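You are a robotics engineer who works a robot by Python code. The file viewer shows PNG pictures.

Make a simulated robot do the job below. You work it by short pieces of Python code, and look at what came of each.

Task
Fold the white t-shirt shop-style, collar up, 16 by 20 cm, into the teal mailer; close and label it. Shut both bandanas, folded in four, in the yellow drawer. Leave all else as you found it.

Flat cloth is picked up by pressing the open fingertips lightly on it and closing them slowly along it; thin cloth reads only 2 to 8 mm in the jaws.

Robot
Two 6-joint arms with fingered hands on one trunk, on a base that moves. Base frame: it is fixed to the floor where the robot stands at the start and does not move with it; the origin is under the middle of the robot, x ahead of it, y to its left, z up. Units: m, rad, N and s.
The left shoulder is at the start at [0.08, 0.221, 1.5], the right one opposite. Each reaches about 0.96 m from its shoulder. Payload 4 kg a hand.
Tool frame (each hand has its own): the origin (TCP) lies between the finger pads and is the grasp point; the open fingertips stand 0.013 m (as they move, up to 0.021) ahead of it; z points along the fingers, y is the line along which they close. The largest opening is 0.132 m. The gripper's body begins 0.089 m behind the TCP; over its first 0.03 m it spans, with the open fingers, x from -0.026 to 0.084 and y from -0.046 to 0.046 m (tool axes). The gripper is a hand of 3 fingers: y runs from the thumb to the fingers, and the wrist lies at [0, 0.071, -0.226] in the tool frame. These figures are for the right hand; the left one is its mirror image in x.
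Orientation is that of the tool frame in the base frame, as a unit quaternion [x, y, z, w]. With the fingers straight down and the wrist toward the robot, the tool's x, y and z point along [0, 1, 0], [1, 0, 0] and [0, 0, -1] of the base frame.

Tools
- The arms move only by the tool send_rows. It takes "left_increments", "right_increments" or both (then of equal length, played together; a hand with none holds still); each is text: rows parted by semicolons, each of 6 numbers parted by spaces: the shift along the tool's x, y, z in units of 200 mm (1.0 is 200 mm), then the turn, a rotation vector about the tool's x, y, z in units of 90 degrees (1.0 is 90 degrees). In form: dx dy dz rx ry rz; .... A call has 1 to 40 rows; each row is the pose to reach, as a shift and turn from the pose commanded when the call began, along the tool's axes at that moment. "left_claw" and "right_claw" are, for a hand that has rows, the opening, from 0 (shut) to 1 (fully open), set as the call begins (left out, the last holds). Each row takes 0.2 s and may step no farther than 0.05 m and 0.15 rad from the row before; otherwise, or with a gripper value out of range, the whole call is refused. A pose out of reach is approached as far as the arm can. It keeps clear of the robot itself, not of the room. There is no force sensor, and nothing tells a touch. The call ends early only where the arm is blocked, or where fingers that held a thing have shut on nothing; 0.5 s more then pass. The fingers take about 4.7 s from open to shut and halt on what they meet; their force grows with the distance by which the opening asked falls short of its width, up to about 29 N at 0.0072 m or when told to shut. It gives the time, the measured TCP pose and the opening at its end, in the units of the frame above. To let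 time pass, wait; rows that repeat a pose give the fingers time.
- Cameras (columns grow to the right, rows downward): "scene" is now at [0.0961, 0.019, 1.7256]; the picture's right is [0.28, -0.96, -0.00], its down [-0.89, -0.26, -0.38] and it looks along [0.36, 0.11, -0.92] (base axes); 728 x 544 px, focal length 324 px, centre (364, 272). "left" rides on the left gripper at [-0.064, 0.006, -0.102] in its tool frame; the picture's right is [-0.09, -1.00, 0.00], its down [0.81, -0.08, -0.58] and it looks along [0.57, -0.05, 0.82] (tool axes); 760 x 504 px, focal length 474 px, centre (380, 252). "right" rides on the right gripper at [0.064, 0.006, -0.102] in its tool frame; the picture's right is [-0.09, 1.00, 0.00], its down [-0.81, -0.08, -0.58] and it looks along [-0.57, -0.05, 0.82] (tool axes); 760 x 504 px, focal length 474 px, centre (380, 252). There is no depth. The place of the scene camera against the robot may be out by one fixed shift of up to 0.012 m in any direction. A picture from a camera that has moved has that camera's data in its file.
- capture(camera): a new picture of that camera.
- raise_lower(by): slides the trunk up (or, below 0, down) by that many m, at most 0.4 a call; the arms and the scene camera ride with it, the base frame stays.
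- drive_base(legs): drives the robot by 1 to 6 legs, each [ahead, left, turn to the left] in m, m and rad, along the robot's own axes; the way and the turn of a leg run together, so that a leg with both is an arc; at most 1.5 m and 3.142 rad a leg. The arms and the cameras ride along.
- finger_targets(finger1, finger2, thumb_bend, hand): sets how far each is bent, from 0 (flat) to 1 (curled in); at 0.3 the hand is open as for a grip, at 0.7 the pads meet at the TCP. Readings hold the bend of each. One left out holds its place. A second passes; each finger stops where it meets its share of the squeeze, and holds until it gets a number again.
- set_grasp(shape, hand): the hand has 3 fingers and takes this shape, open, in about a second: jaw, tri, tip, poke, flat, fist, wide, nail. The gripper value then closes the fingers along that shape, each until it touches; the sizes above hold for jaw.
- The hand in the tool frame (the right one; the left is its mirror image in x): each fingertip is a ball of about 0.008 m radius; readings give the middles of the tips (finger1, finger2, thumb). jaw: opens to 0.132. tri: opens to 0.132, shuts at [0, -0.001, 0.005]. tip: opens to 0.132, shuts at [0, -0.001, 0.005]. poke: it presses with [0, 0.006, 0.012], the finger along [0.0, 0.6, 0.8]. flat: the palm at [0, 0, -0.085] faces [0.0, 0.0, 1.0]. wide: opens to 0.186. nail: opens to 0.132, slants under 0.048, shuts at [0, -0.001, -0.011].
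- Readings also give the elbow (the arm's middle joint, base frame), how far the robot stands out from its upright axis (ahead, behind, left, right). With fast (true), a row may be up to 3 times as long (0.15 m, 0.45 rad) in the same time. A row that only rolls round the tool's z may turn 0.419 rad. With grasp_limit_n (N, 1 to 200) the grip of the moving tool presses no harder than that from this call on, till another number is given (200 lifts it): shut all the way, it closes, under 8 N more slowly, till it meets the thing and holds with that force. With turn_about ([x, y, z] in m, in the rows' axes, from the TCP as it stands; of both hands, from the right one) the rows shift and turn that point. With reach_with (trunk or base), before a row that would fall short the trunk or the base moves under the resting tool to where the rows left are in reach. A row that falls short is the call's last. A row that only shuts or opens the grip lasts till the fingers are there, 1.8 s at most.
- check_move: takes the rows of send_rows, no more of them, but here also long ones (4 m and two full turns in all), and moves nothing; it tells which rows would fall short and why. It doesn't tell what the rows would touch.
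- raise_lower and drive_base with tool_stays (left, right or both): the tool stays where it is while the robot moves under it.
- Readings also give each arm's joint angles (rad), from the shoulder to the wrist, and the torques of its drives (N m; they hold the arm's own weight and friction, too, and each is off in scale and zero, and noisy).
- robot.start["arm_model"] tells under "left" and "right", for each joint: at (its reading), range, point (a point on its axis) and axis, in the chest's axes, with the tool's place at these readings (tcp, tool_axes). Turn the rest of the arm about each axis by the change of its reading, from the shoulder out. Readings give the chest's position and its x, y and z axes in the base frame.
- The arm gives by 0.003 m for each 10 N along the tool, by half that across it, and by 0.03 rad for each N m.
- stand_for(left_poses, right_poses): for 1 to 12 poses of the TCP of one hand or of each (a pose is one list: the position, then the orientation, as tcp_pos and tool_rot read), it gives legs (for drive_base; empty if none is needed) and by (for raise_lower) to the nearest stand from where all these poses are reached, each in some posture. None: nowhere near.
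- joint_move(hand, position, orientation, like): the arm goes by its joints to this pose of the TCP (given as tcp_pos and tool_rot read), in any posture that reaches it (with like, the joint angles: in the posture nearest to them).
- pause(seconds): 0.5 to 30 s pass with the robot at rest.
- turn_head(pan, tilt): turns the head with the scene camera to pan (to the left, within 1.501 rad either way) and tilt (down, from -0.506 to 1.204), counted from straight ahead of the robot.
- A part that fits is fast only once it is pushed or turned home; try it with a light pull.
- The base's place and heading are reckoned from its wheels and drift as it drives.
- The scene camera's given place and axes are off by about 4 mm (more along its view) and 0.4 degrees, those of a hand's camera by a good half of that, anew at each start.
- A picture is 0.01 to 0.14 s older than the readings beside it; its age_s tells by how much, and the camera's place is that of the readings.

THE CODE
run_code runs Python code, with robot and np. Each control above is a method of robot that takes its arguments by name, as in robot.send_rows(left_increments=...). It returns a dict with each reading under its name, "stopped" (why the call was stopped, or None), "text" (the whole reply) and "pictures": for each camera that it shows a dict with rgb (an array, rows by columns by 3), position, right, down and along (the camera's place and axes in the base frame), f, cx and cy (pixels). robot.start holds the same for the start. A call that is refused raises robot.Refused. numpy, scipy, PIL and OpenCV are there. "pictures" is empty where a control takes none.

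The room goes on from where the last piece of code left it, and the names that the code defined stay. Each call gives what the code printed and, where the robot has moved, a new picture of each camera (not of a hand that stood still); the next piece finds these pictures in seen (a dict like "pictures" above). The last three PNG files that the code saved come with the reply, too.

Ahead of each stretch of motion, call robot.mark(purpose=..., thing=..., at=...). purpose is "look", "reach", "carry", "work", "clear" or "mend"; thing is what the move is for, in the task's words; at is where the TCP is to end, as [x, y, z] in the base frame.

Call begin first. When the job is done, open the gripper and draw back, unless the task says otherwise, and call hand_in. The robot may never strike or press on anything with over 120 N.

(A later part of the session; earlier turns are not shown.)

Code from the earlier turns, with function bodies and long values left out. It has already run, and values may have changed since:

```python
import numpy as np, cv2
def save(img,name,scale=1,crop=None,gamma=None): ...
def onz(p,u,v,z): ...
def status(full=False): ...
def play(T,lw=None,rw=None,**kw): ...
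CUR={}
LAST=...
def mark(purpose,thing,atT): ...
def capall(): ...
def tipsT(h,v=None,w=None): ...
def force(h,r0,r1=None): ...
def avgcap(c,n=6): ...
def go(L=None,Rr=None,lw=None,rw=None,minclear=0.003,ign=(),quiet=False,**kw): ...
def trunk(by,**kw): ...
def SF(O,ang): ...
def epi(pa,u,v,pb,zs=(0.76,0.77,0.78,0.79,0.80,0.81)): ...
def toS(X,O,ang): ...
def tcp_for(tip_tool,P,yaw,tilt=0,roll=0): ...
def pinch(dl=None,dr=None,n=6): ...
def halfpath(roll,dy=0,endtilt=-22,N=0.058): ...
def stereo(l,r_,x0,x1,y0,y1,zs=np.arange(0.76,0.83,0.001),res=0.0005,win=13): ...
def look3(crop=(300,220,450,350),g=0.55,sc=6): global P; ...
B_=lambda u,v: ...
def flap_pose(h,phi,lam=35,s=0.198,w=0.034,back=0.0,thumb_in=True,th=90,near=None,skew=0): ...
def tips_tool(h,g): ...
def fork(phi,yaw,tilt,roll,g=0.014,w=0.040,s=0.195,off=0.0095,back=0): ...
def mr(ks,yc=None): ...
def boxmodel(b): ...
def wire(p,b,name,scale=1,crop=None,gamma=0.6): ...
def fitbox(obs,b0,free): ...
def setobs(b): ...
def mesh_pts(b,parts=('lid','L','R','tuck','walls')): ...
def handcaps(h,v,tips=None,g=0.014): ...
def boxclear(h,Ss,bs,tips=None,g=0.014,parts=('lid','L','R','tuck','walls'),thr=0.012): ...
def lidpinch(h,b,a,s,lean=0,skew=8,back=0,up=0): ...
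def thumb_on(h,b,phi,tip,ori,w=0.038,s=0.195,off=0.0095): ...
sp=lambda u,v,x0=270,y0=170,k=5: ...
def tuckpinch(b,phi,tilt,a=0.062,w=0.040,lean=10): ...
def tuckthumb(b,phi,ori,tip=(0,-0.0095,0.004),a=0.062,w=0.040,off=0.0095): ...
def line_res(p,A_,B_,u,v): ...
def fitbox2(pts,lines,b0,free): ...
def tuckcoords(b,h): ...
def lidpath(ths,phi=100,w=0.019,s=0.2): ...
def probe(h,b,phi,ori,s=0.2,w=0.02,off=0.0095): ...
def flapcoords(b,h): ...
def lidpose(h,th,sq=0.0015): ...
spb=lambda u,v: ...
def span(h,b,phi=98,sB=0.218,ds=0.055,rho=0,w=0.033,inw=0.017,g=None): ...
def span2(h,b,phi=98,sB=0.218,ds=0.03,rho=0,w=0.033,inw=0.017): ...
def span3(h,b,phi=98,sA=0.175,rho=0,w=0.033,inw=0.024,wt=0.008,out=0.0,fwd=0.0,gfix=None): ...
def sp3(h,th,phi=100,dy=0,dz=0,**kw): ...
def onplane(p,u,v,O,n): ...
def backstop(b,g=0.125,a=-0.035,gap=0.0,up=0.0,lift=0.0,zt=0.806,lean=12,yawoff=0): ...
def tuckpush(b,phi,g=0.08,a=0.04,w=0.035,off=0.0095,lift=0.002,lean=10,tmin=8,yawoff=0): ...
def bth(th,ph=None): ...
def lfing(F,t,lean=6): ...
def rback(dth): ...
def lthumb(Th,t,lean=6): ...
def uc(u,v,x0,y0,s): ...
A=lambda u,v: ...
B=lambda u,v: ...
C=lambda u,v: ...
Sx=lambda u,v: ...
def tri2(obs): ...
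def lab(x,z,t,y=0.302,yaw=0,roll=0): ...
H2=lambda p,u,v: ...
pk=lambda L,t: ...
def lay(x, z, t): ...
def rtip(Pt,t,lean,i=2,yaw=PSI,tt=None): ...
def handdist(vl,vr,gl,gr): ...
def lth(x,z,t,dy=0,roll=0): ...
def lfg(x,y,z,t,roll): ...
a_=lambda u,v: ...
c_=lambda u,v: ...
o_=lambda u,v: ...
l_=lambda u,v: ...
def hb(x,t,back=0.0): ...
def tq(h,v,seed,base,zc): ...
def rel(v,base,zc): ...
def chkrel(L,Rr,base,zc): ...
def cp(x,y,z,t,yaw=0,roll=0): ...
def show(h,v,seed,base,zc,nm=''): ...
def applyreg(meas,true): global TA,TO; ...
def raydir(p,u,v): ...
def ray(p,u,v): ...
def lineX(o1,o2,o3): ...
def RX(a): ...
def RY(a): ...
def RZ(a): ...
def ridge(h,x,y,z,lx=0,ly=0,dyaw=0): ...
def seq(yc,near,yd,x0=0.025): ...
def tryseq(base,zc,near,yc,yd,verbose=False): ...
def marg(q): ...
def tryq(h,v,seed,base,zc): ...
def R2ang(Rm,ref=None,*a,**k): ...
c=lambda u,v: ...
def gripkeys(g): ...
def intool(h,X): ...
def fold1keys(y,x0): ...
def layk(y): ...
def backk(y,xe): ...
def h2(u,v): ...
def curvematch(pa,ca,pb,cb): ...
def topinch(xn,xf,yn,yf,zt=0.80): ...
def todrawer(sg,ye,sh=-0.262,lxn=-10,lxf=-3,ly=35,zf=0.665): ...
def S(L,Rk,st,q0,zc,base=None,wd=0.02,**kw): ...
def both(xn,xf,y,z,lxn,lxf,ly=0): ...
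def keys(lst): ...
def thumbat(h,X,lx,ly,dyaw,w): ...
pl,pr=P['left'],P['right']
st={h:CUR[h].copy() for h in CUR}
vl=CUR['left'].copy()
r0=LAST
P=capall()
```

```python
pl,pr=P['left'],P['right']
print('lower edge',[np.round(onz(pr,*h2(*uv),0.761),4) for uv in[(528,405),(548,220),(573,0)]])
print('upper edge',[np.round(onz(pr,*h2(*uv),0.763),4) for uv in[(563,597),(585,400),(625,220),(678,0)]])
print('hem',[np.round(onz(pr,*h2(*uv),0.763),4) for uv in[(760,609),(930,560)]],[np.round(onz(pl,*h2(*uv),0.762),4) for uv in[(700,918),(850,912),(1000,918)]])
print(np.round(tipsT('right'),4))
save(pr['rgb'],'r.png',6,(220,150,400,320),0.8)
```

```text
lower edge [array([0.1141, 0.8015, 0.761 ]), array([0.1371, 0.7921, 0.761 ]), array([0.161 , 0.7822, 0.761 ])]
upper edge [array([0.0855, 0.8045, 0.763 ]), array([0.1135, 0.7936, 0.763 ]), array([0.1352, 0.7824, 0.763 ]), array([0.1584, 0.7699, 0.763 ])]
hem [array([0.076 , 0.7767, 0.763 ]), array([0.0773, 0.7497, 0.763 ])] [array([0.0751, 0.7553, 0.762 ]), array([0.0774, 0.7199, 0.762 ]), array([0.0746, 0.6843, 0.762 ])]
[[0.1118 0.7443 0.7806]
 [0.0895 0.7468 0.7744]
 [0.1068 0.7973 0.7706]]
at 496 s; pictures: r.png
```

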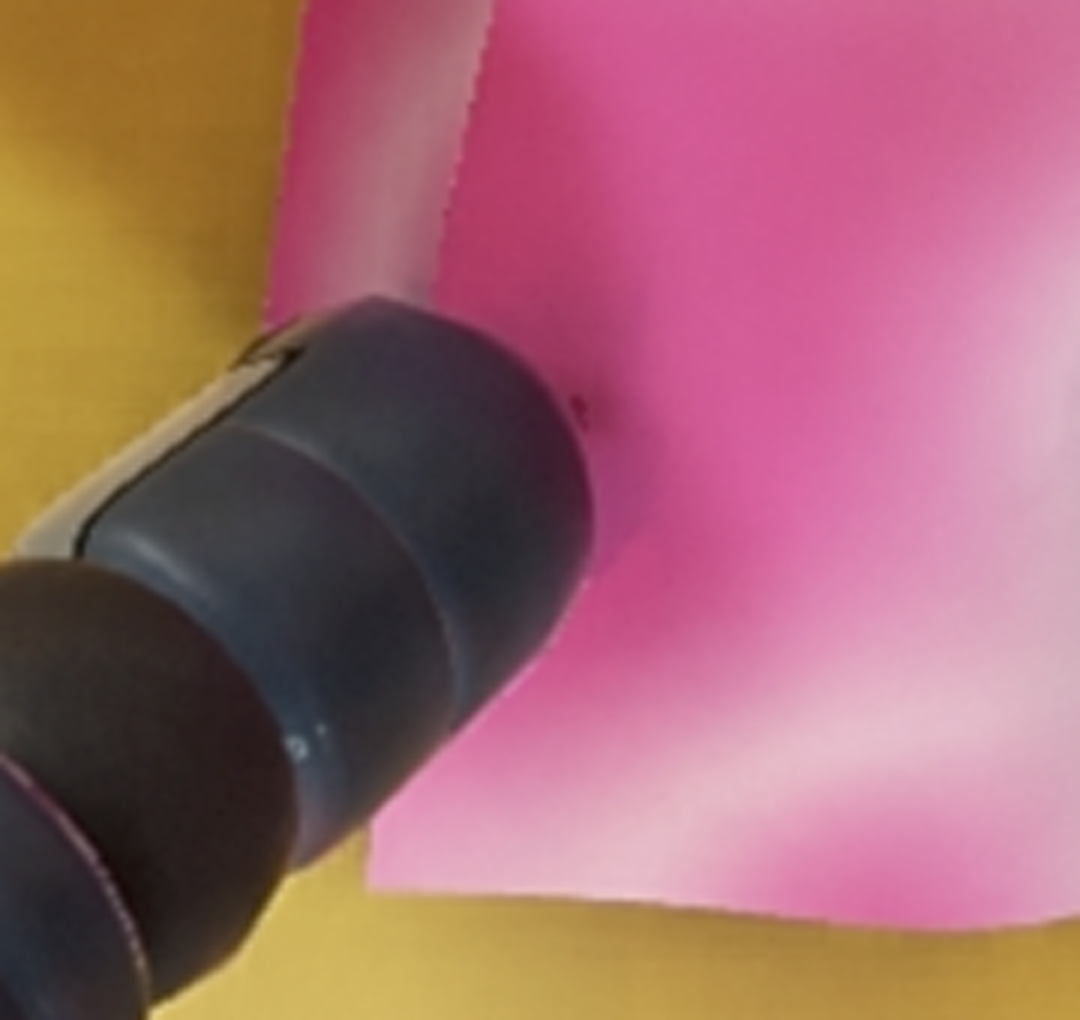

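```python
mark('reach','pink bandana',[0.105,0.771,0.774])
v1=thumbat('right',[0.1055,0.7975,0.7672],-9,4,-5,0.0355)
v2=thumbat('right',[0.1062,0.7978,0.7672],-5,0.5,-4,0.0355)
go(None,[v1,v2],n=[2,2],ign=('table',))
print(force('right',r0),np.round(tipsT('right'),4))
pinch(None,[0,0,0.001],n=6)
P=capall()
save(P['left']['rgb'],'l.png',2)
save(P['right']['rgb'],'r.png',2)
print(force('right',r0),force('left',r0))
```

```text
rows 4
  right {'err': 0.0, 'marg': 0.832, 'dq': 0.08, 'j4': 1.207, 'at': (3, 6)} q [-0.52  0.39  0.    1.21  0.56 -1.18  2.02]
  clear {'arms': (0.014, 3, 'palm', 'cam')}
left T [0.218  0.7422 0.7814] [84.  -0.9  0.3] err mm [-0.1 -0.3  0.6] w 0.0 bend [0.71, 0.71, 0.7]
right T [0.1053 0.7708 0.7754] [-94.3   5.1  -0.8] err mm [ 1.3 -0.4  3.5] w 0.0374 bend [0.59, 0.59, 0.58]
t 497.7 base T [-0.4553  0.6657] 0.0037 chest z 1.3596
[-0.9 -2.2  8.2] [[0.1151 0.7435 0.7716]
 [0.0921 0.746  0.7689]
 [0.1078 0.8012 0.7701]]
left T [0.2179 0.7425 0.7812] [84.  -0.9  0.2] err mm [-0.2  0.1  0.4] w 0.0 bend [0.71, 0.71, 0.7]
right T [0.106  0.7713 0.7751] [-94.3   5.1  -0.6] err mm [2.1 0.1 2.2] w 0.0 bend [0.7, 0.7, 0.7]
t 501.3 base T [-0.4553  0.6657] 0.0037 chest z 1.3596
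right gap mm [12.7 15.6]
[-0.1 -0.6  5.7] [-1.1  1.7 -4.4]
at 501 s; pictures: scene, right, l.png, r.png
```

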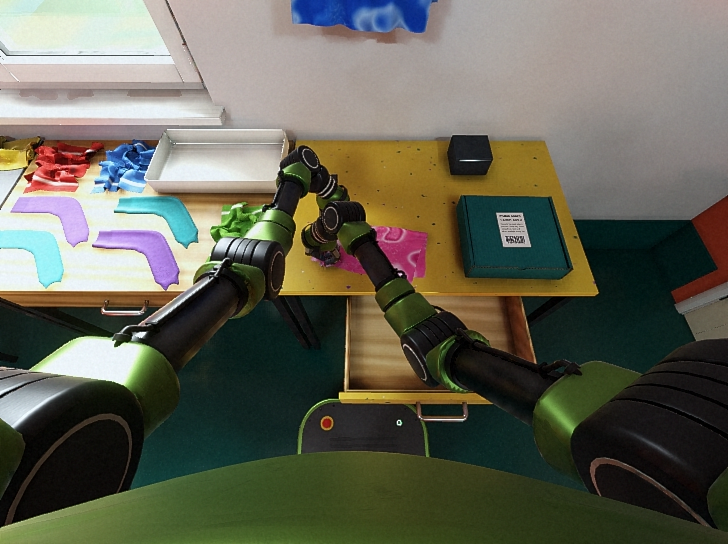

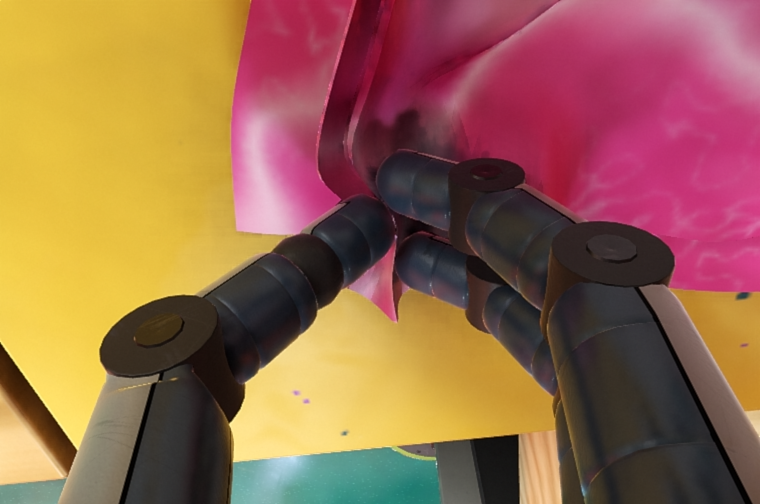

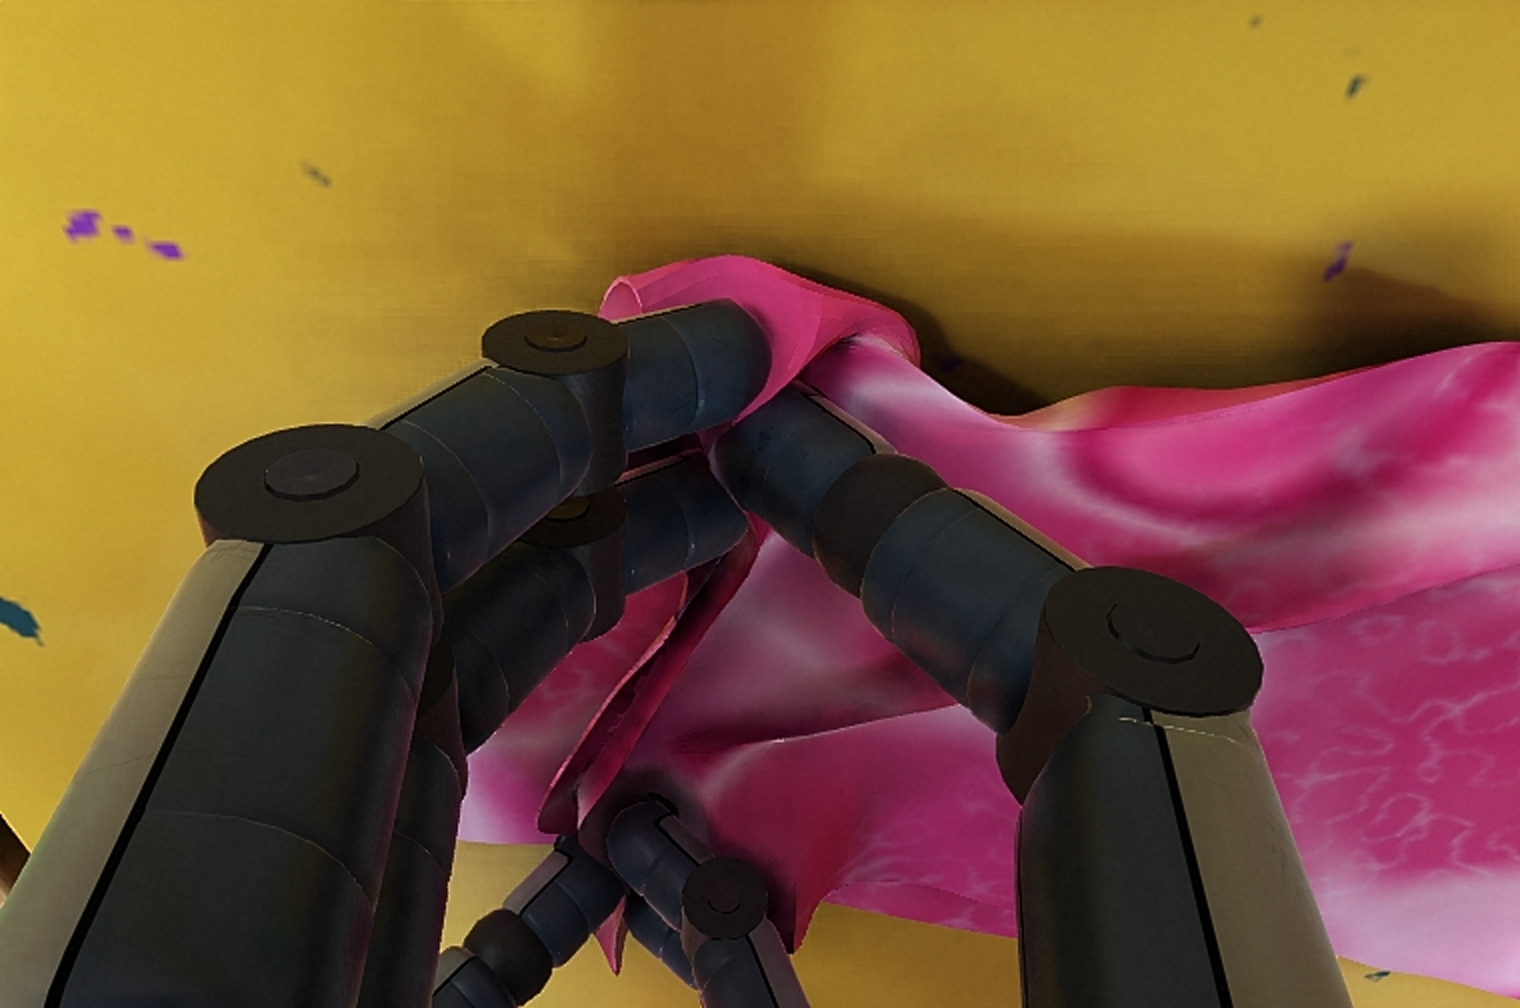

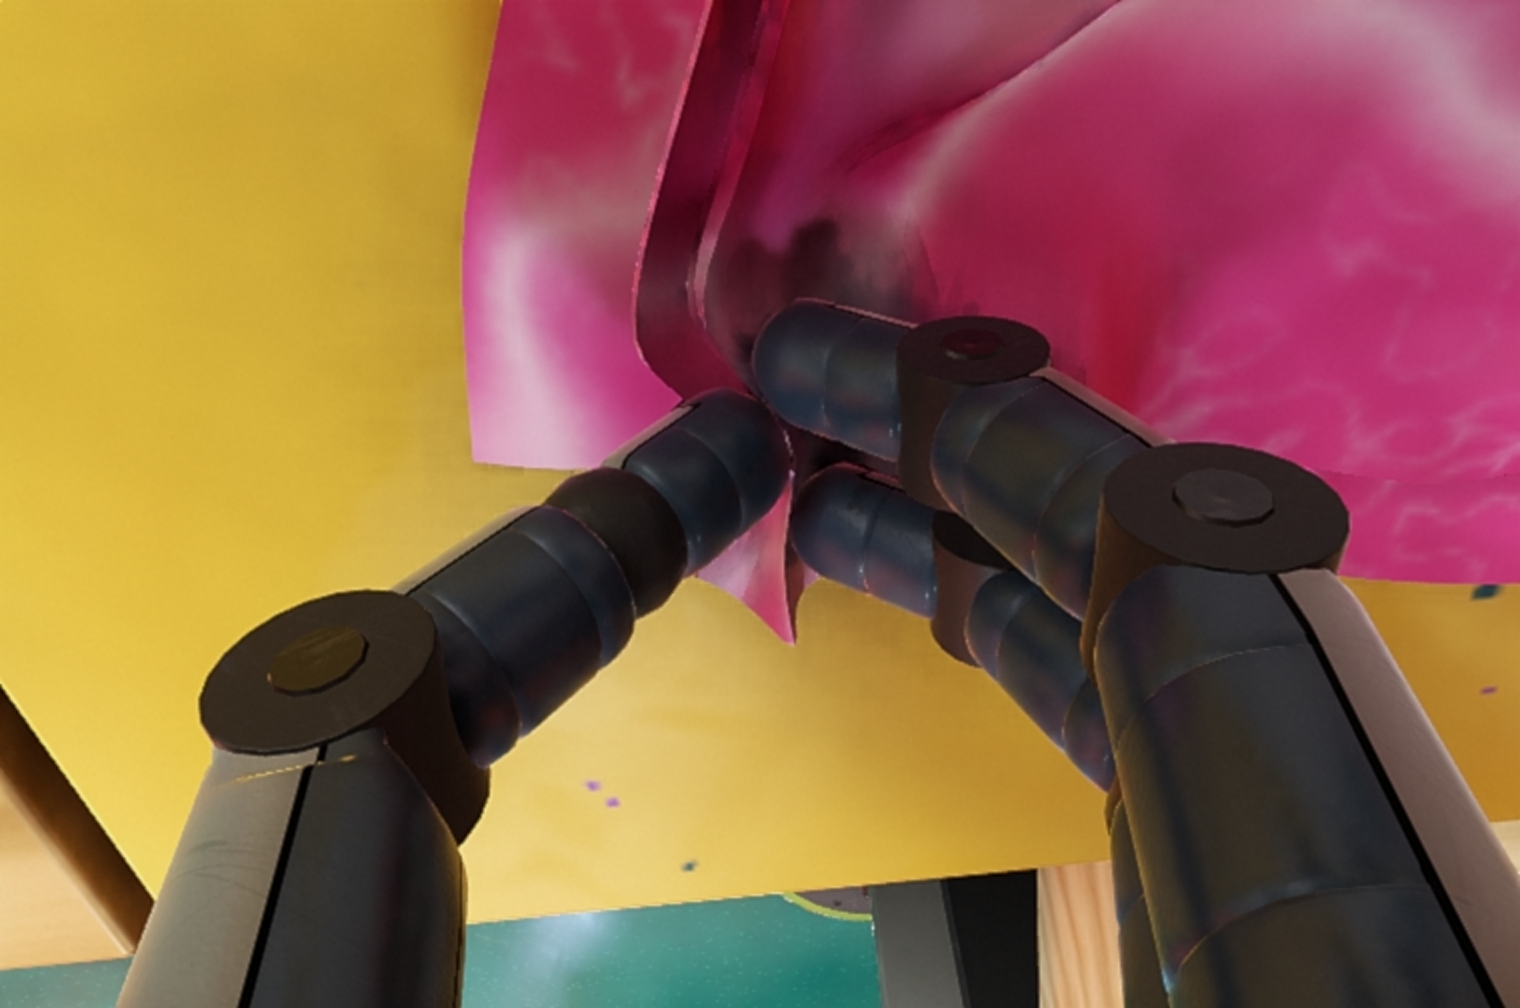

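```python
pl,pr=P['left'],P['right']
print('lower edge',[np.round(onz(pr,*h2(*uv),0.761),4) for uv in[(472,460),(590,469),(463,280),(480,120),(500,0)]])
print('lower near edge by left',[np.round(onz(pl,*h2(*uv),0.761),4) for uv in[(460,840),(550,846),(825,903),(1010,936)]])
print('upper hem by left',[np.round(onz(pl,*h2(*uv),0.763),4) for uv in[(795,950),(830,895),(900,884),(1010,905)]])
print('ridge tip',tri2([(pl,*h2(618,975)),(pr,*h2(793,643))]))
print('upper tab edge',curvematch(pr,[h2(637,330),h2(660,180),h2(705,10)],pl,[h2(540,828),h2(548,790),h2(590,725),h2(650,655),h2(685,600)]))
print(np.round(tipsT('right'),4),np.round(tipsT('left'),4))
p=avgcap('scene',6); save(p['rgb'],'s.png',6,(285,195,455,310))
save(pr['rgb'],'r.png',5,(220,100,480,350),0.6)
```

```text
lower edge [array([0.1075, 0.8137, 0.761 ]), array([0.1034, 0.7975, 0.761 ]), array([0.1327, 0.8067, 0.761 ]), array([0.1509, 0.7986, 0.761 ]), array([0.1626, 0.7925, 0.761 ])]
lower near edge by left [array([0.1047, 0.8069, 0.761 ]), array([0.1023, 0.7874, 0.761 ]), array([0.0792, 0.726 , 0.761 ]), array([0.0644, 0.6804, 0.761 ])]
upper hem by left [array([0.0621, 0.7329, 0.763 ]), array([0.0858, 0.7251, 0.763 ]), array([0.0901, 0.7094, 0.763 ]), array([0.0814, 0.6833, 0.763 ])]
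ridge tip (array([0.0824, 0.7719, 0.7796]), [[0.4, 0.1], [-0.7, -0.0]])
upper tab edge [(np.float64(0.0), array([0.127, 0.784, 0.773])), (np.float64(0.2), array([0.143, 0.778, 0.772])), (np.float64(0.0), array([0.158, 0.769, 0.773]))]
[[0.1179 0.7643 0.7704]
 [0.0939 0.7632 0.7703]
 [0.1068 0.7779 0.7714]] [[0.2307 0.7464 0.7761]
 [0.2066 0.7489 0.776 ]
 [0.2169 0.7371 0.777 ]]
at 501 s; pictures: s.png, r.png
```

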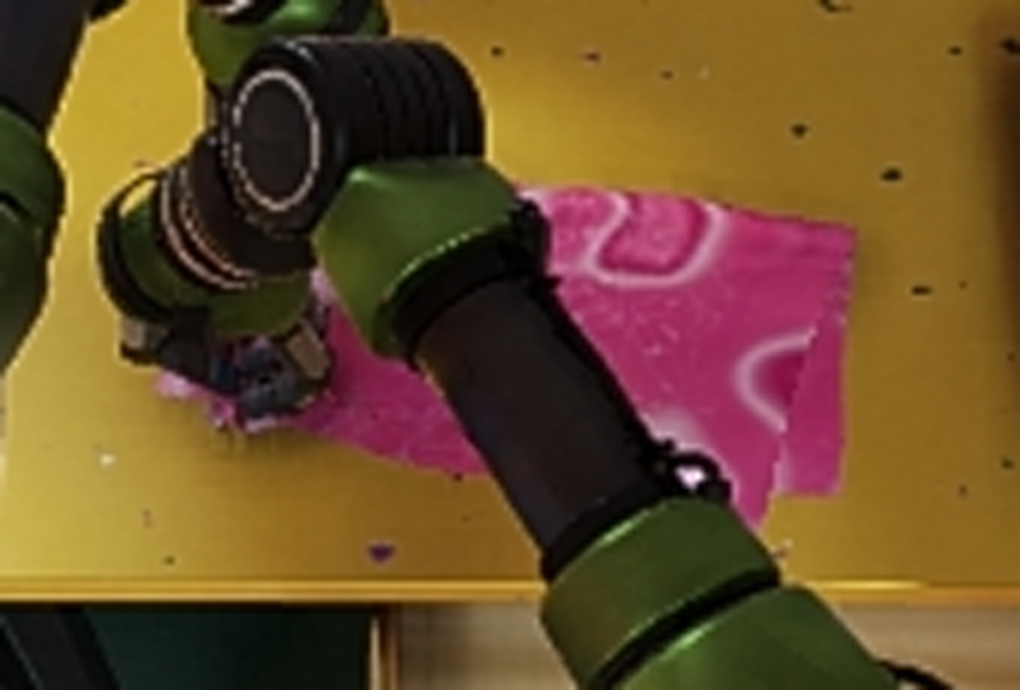

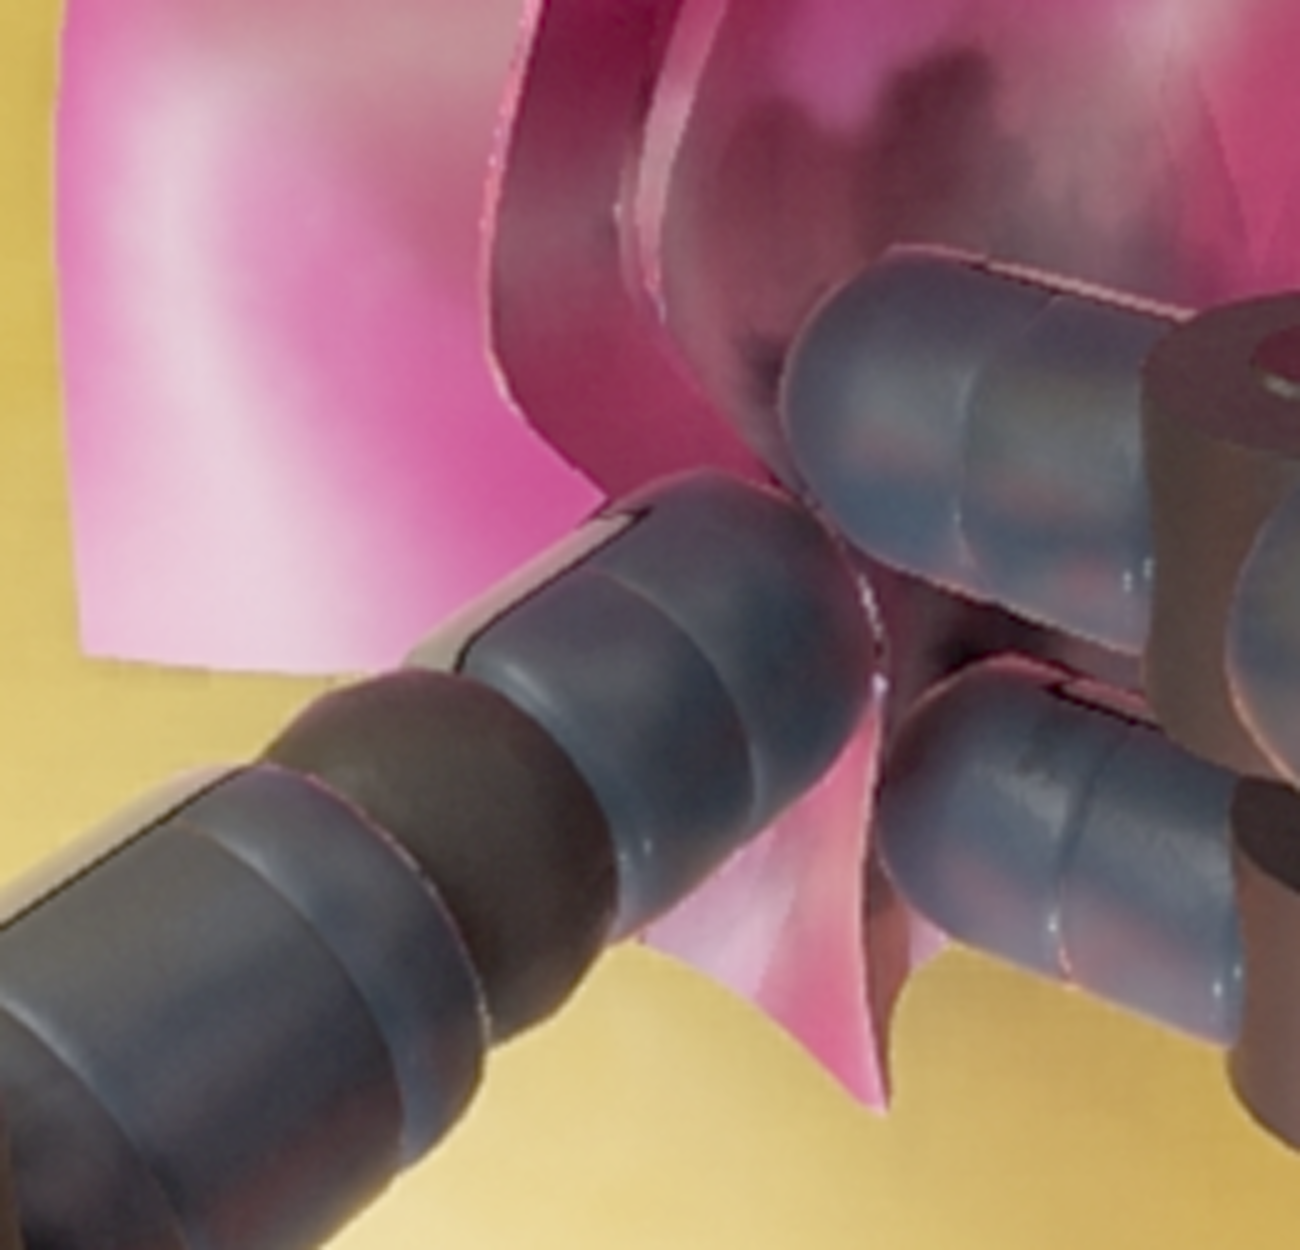

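```python
mark('mend','pink bandana',[0.118,0.781,0.774])
vl=CUR['left'].copy()
go([vl+[0.002,0,0,0,0,0],vl+[0.008,-0.003,0,0,0,0]],[ridge('right',0.107,0.770,0.7745,-5,0,-5),ridge('right',0.1145,0.764,0.776,-6,0,-10)],n=[1,2],ign=('table',),quiet=True)
T={'right':np.array([ridge('right',0.1145+0.003*f,0.764+0.0165*f,0.776+0.003*min(1,3*f),-6,0,-10) for f in(0,0.1,0.3,0.5,0.7,0.9,1,1)])}
play(T,rw=0.029); status()
P=capall()
save(P['left']['rgb'],'l.png',2)
save(P['right']['rgb'],'r.png',2)
print(np.round(tipsT('right'),4))
```

```text
left T [0.2263 0.7401 0.7803] [84.  -1.   0.2] err mm [ 0.2  0.6 -0.5] w 0.0 bend [0.71, 0.71, 0.7]
right T [0.1153 0.764  0.7805] [-100.4    5.8   -0.7] err mm [ 1.3 -0.1 -0.5] w 0.0 bend [0.71, 0.71, 0.71]
t 502.6 base T [-0.4553  0.6657] 0.0037 chest z 1.3595
left T [0.2267 0.74   0.7805] [84.  -0.9  0.2] err mm [ 0.6  0.5 -0.3] w 0.0 bend [0.71, 0.71, 0.7]
right T [0.1172 0.7805 0.7829] [-100.4    5.8   -0.8] err mm [ 0.2 -0.1 -1.1] w 0.0307 bend [0.61, 0.61, 0.61]
t 505.2 base T [-0.4553  0.6657] 0.0037 chest z 1.3595
[[0.125  0.7557 0.7789]
 [0.1024 0.7594 0.7765]
 [0.1215 0.8044 0.7785]]
at 505 s; pictures: scene, right, left, l.png, r.png
```

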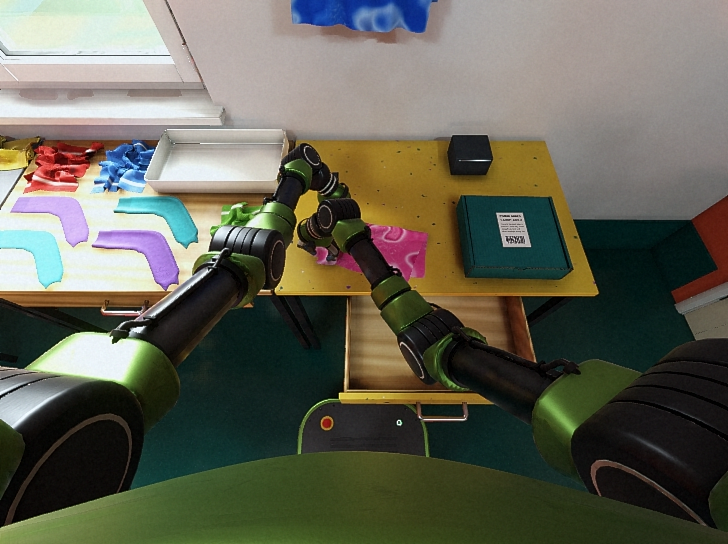

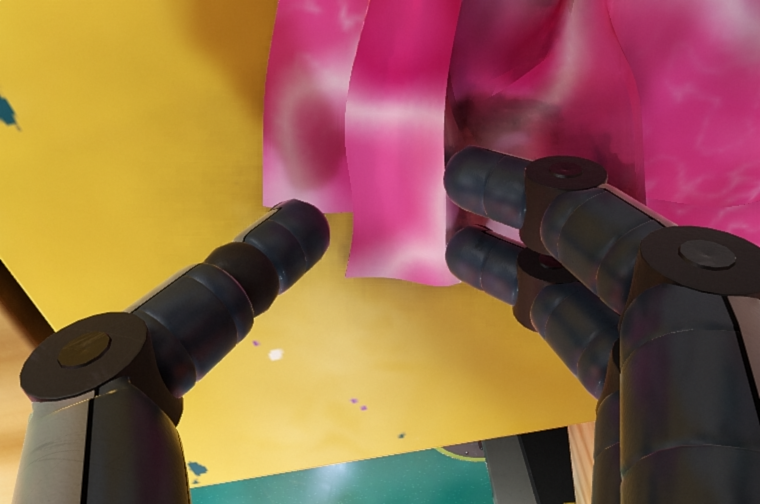

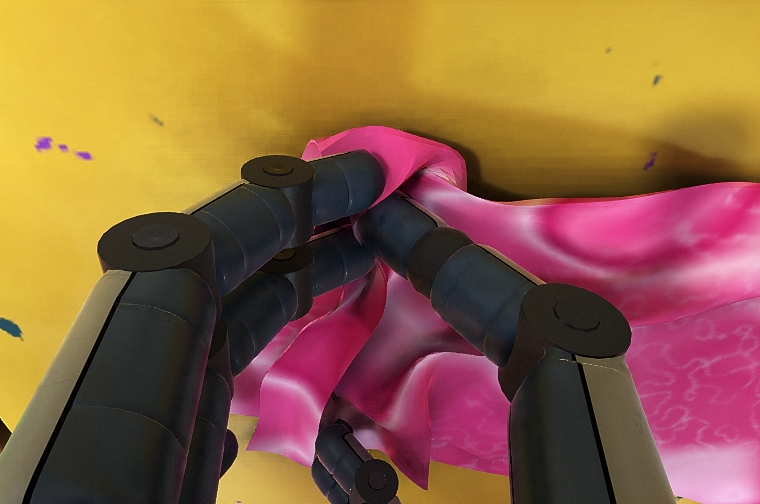

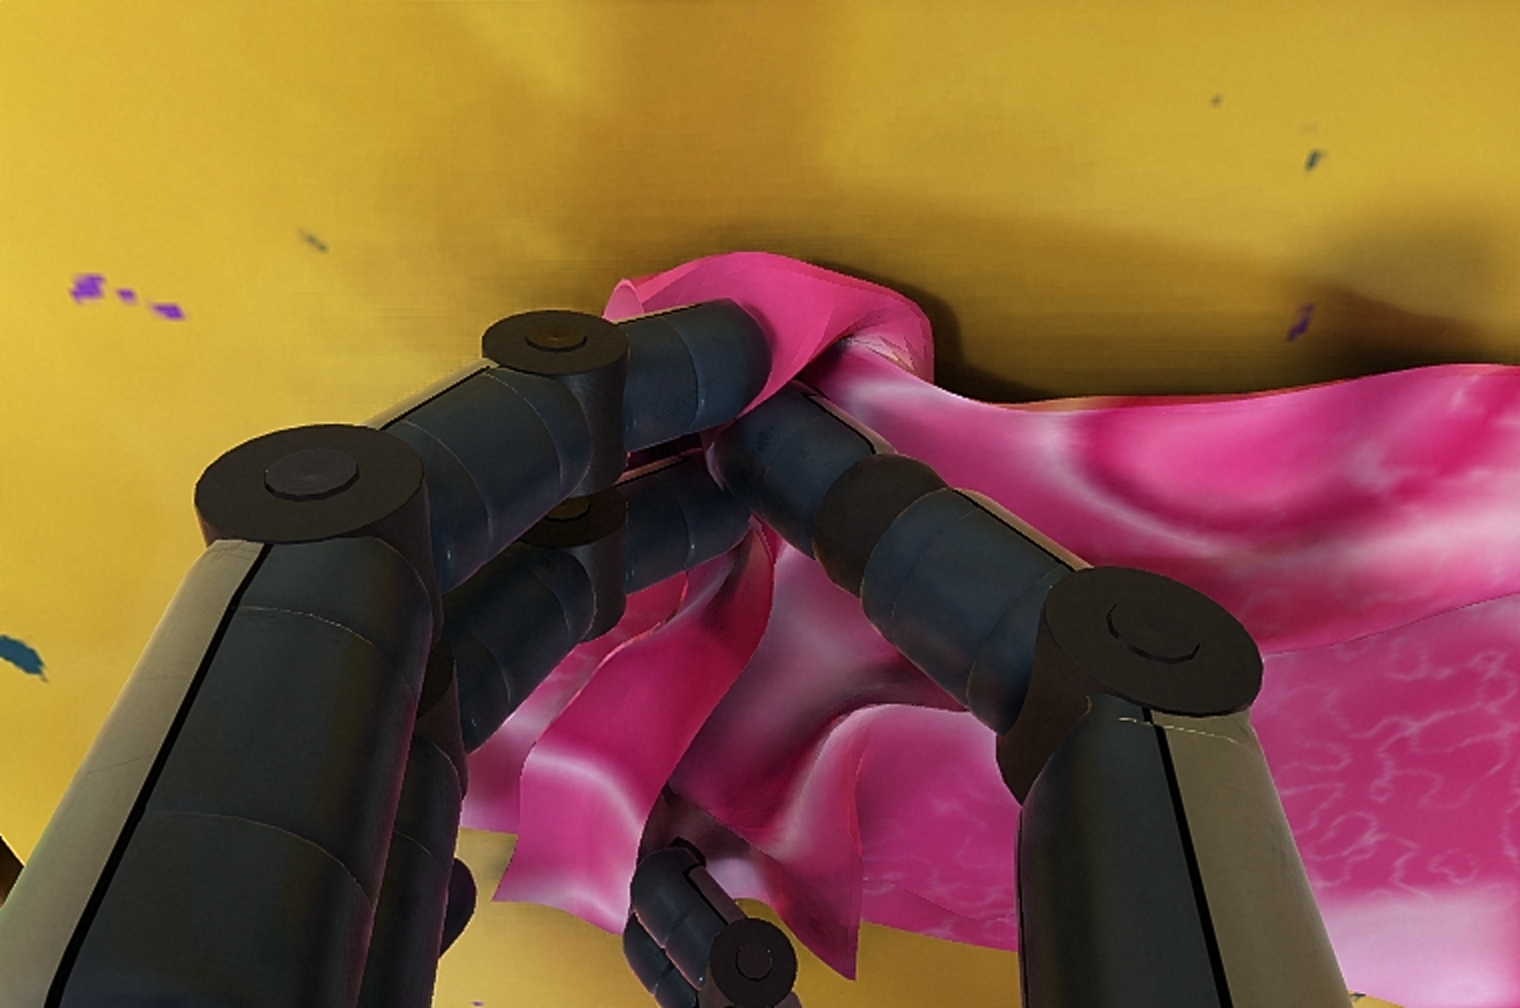

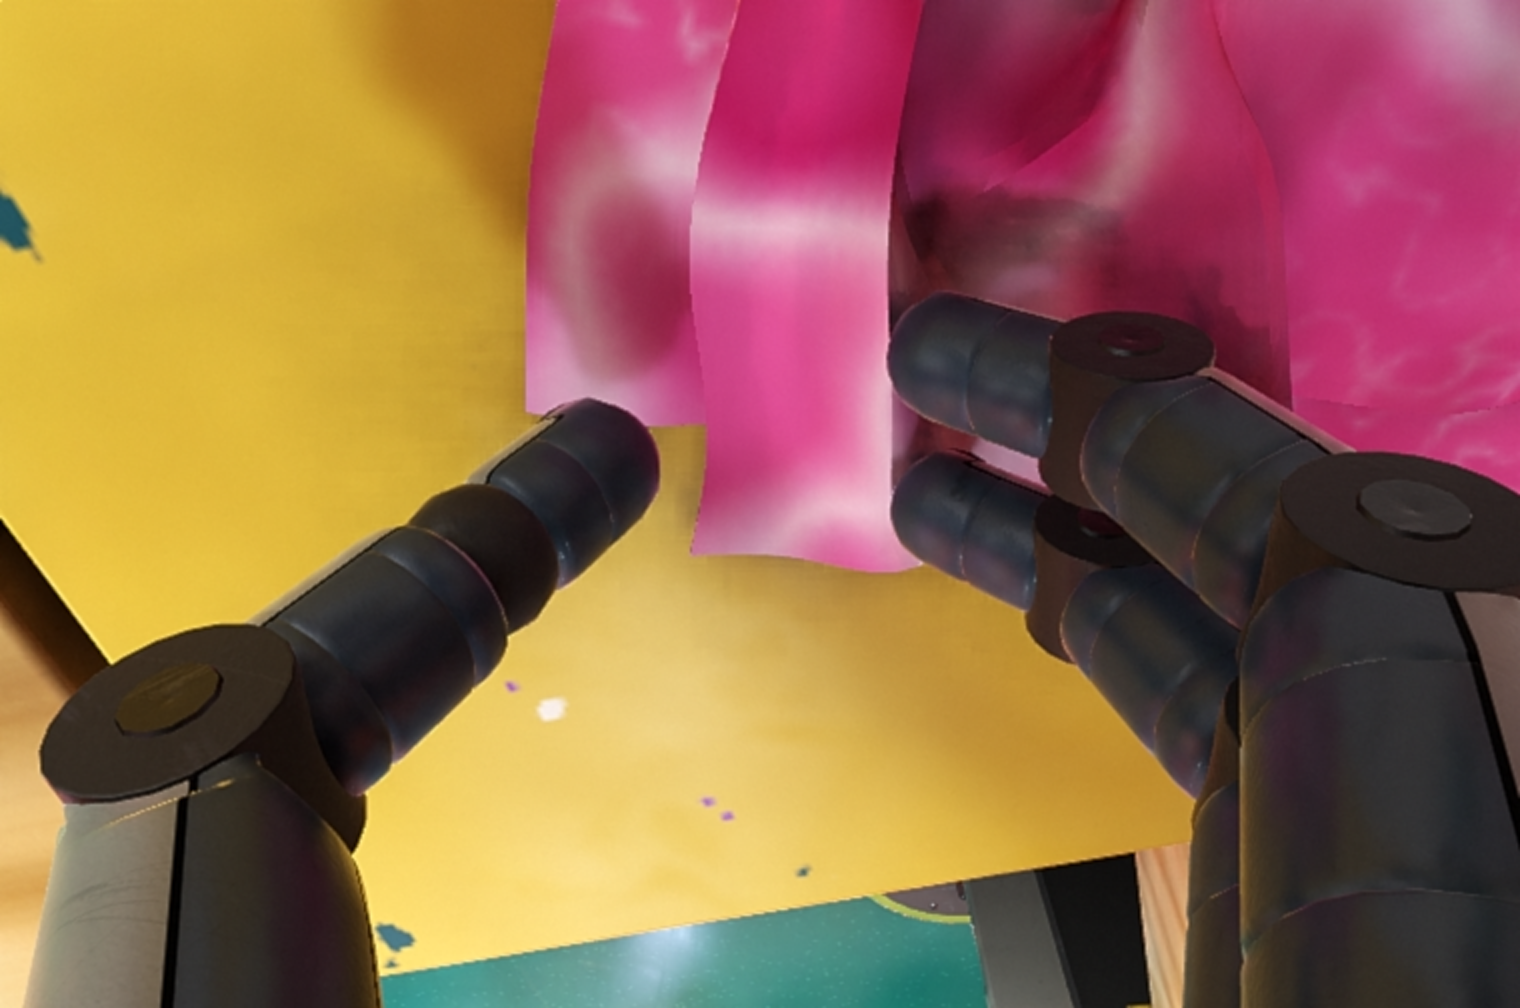

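```python
pl,pr=P['left'],P['right']
print('lower edge',[np.round(onz(pr,*h2(*uv),0.761),4) for uv in[(526,410),(703,424),(527,250),(540,100),(556,0)]])
print('lower near edge by left',[np.round(onz(pl,*h2(*uv),0.761),4) for uv in[(462,828),(517,833),(745,898),(862,922),(1010,948)]])
print('upper corner',tri2([(pl,*h2(492,900)),(pr,*h2(692,553))]))
print('upper tab edge',curvematch(pr,[h2(706,450),h2(694,300),h2(695,170),h2(725,50)],pl,[h2(492,900),h2(517,840),h2(522,760),h2(560,715),h2(600,665),h2(660,625)]))
print('ridge',curvematch(pr,[h2(890,450),h2(888,280),h2(900,100)],pl,[h2(622,932),h2(640,840),h2(680,765),h2(750,660),h2(772,570)]))
```

```text
lower edge [array([0.1258, 0.8154, 0.761 ]), array([0.1168, 0.7908, 0.761 ]), array([0.1476, 0.8062, 0.761 ]), array([0.1647, 0.7974, 0.761 ]), array([0.1745, 0.7914, 0.761 ])]
lower near edge by left [array([0.119 , 0.8025, 0.761 ]), array([0.1171, 0.791 , 0.761 ]), array([0.0917, 0.7421, 0.761 ]), array([0.0812, 0.7145, 0.761 ]), array([0.0692, 0.6775, 0.761 ])]
upper corner (array([0.0981, 0.7984, 0.7651]), [[0.9, 0.0], [-1.2, 0.1]])
upper tab edge [(np.float64(0.2), array([0.094, 0.8  , 0.72 ])), (np.float64(0.2), array([0.133, 0.788, 0.752])), (np.float64(0.2), array([0.152, 0.781, 0.766])), (np.float64(0.2), array([0.164, 0.773, 0.767]))]
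ridge [(np.float64(0.0), array([0.095, 0.765, 0.74 ])), (np.float64(0.0), array([0.134, 0.76 , 0.771])), (np.float64(0.2), array([0.156, 0.756, 0.783]))]
at 505 s; pictures: none, as the robot has not moved
```

```python
w=0.0307
va=thumbat('right',[0.1365,0.8025,0.778],-8,1,-14,w)
vb=thumbat('right',[0.1365,0.8025,0.7665],-8,1.5,-14,w)
vl=ridge('left',0.227,0.7395,0.7758,3,0,-6)
print(handdist(vl,vb,0,w),np.round(tipsT('right',vb,w),4))
r0=LAST
go([vl,vl],[va,vb],n=[2,3],ign=('table',))
print(force('right',r0),np.round(tipsT('right'),4))
P=capall()
save(P['right']['rgb'],'r.png',2)
```

```text
(np.float64(0.012), 'palm', 'cam') [[0.1366 0.7534 0.7689]
 [0.1135 0.759  0.7656]
 [0.1364 0.8025 0.767 ]]
rows 5
  left {'err': 0.0, 'marg': 0.37, 'dq': 0.094, 'j4': 0.405, 'at': (1, 4)} q [-0.13  0.86  0.    0.41  0.72 -1.37  1.43]
  right {'err': 0.0, 'marg': 0.799, 'dq': 0.039, 'j4': 1.137, 'at': (1, 7)} q [-0.55  0.44  0.    1.14  0.43 -1.03  2.19]
  clear {'arms': (0.008, 3, 'palm', 'cam')}
left T [0.2273 0.7395 0.7812] [84.  -2.9  0.2] err mm [0.  0.  0.4] w 0.0 bend [0.71, 0.71, 0.7]
right T [0.1312 0.7793 0.7758] [-104.6    7.2   -3.4] err mm [1.2 0.2 4.2] w 0.0305 bend [0.61, 0.61, 0.61]
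t 507.5 base T [-0.4553  0.6657] 0.0037 chest z 1.3596
[-1.1 -2.2  7.7] [[0.1373 0.7539 0.7729]
 [0.115  0.7591 0.7697]
 [0.1373 0.8027 0.7706]]
at 508 s; pictures: scene, right, r.png
```

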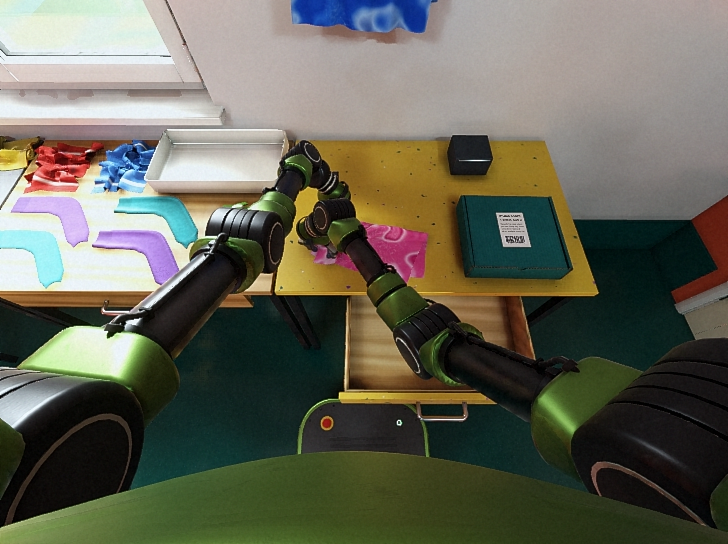

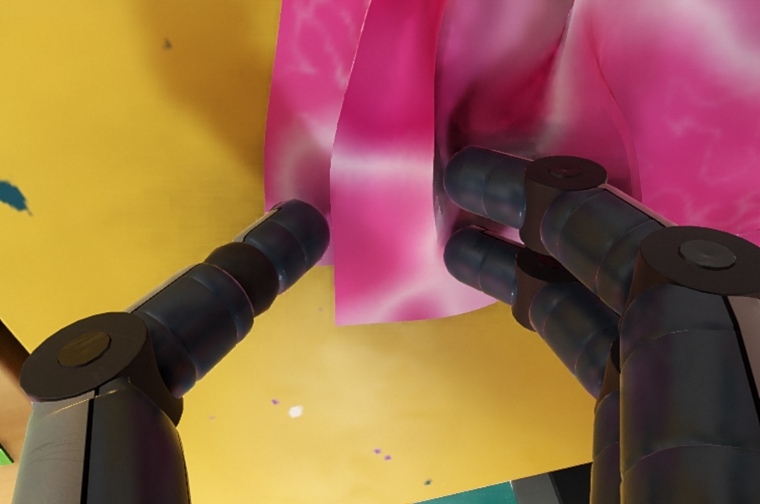

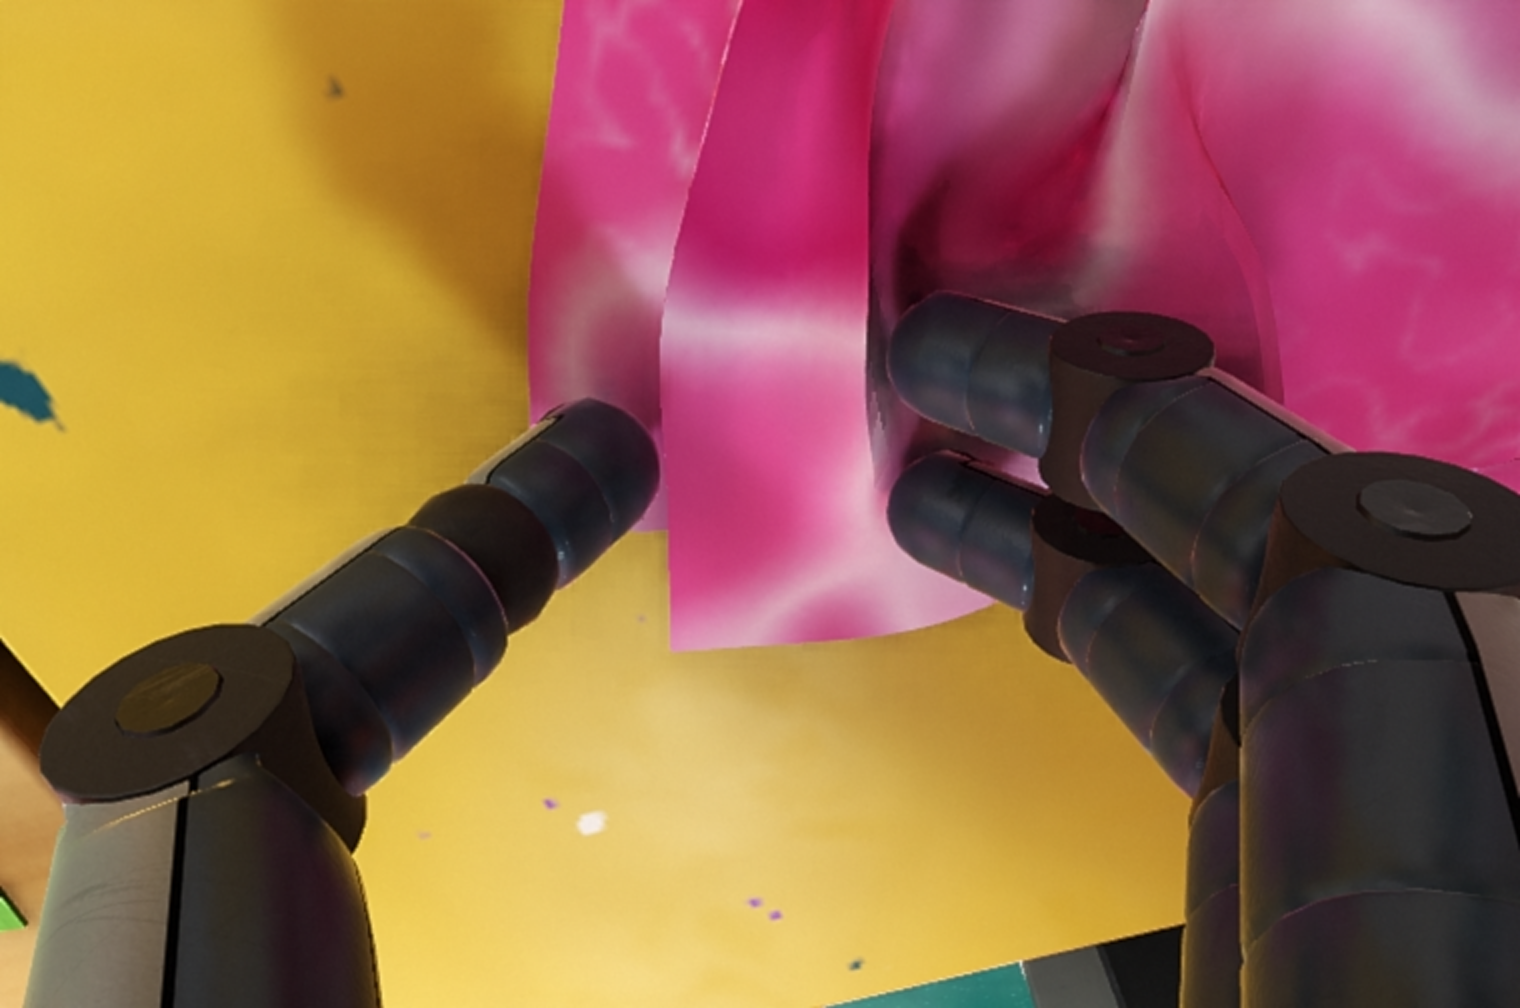

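```python
mark('reach','pink bandana',[0.126,0.764,0.774])
pinch(None,[-0.004,-0.015,0.001],n=6)
P=capall()
save(P['left']['rgb'],'l.png',2)
save(P['right']['rgb'],'r.png',2)
print(force('right',r0),force('left',r0))
```

```text
left T [0.2272 0.7399 0.7812] [84.  -2.9  0.1] err mm [-0.1  0.5  0.4] w 0.0 bend [0.71, 0.71, 0.7]
right T [0.1283 0.7647 0.7754] [-104.6    7.6   -3. ] err mm [2.3 0.6 2.8] w 0.0014 bend [0.7, 0.71, 0.71]
t 509.8 base T [-0.4553  0.6657] 0.0037 chest z 1.3596
right gap mm [12.6 15.1]
[3.9 1.1 4.3] [-1.2  0.9 -0.5]
at 510 s; pictures: scene, right, l.png, r.png
```

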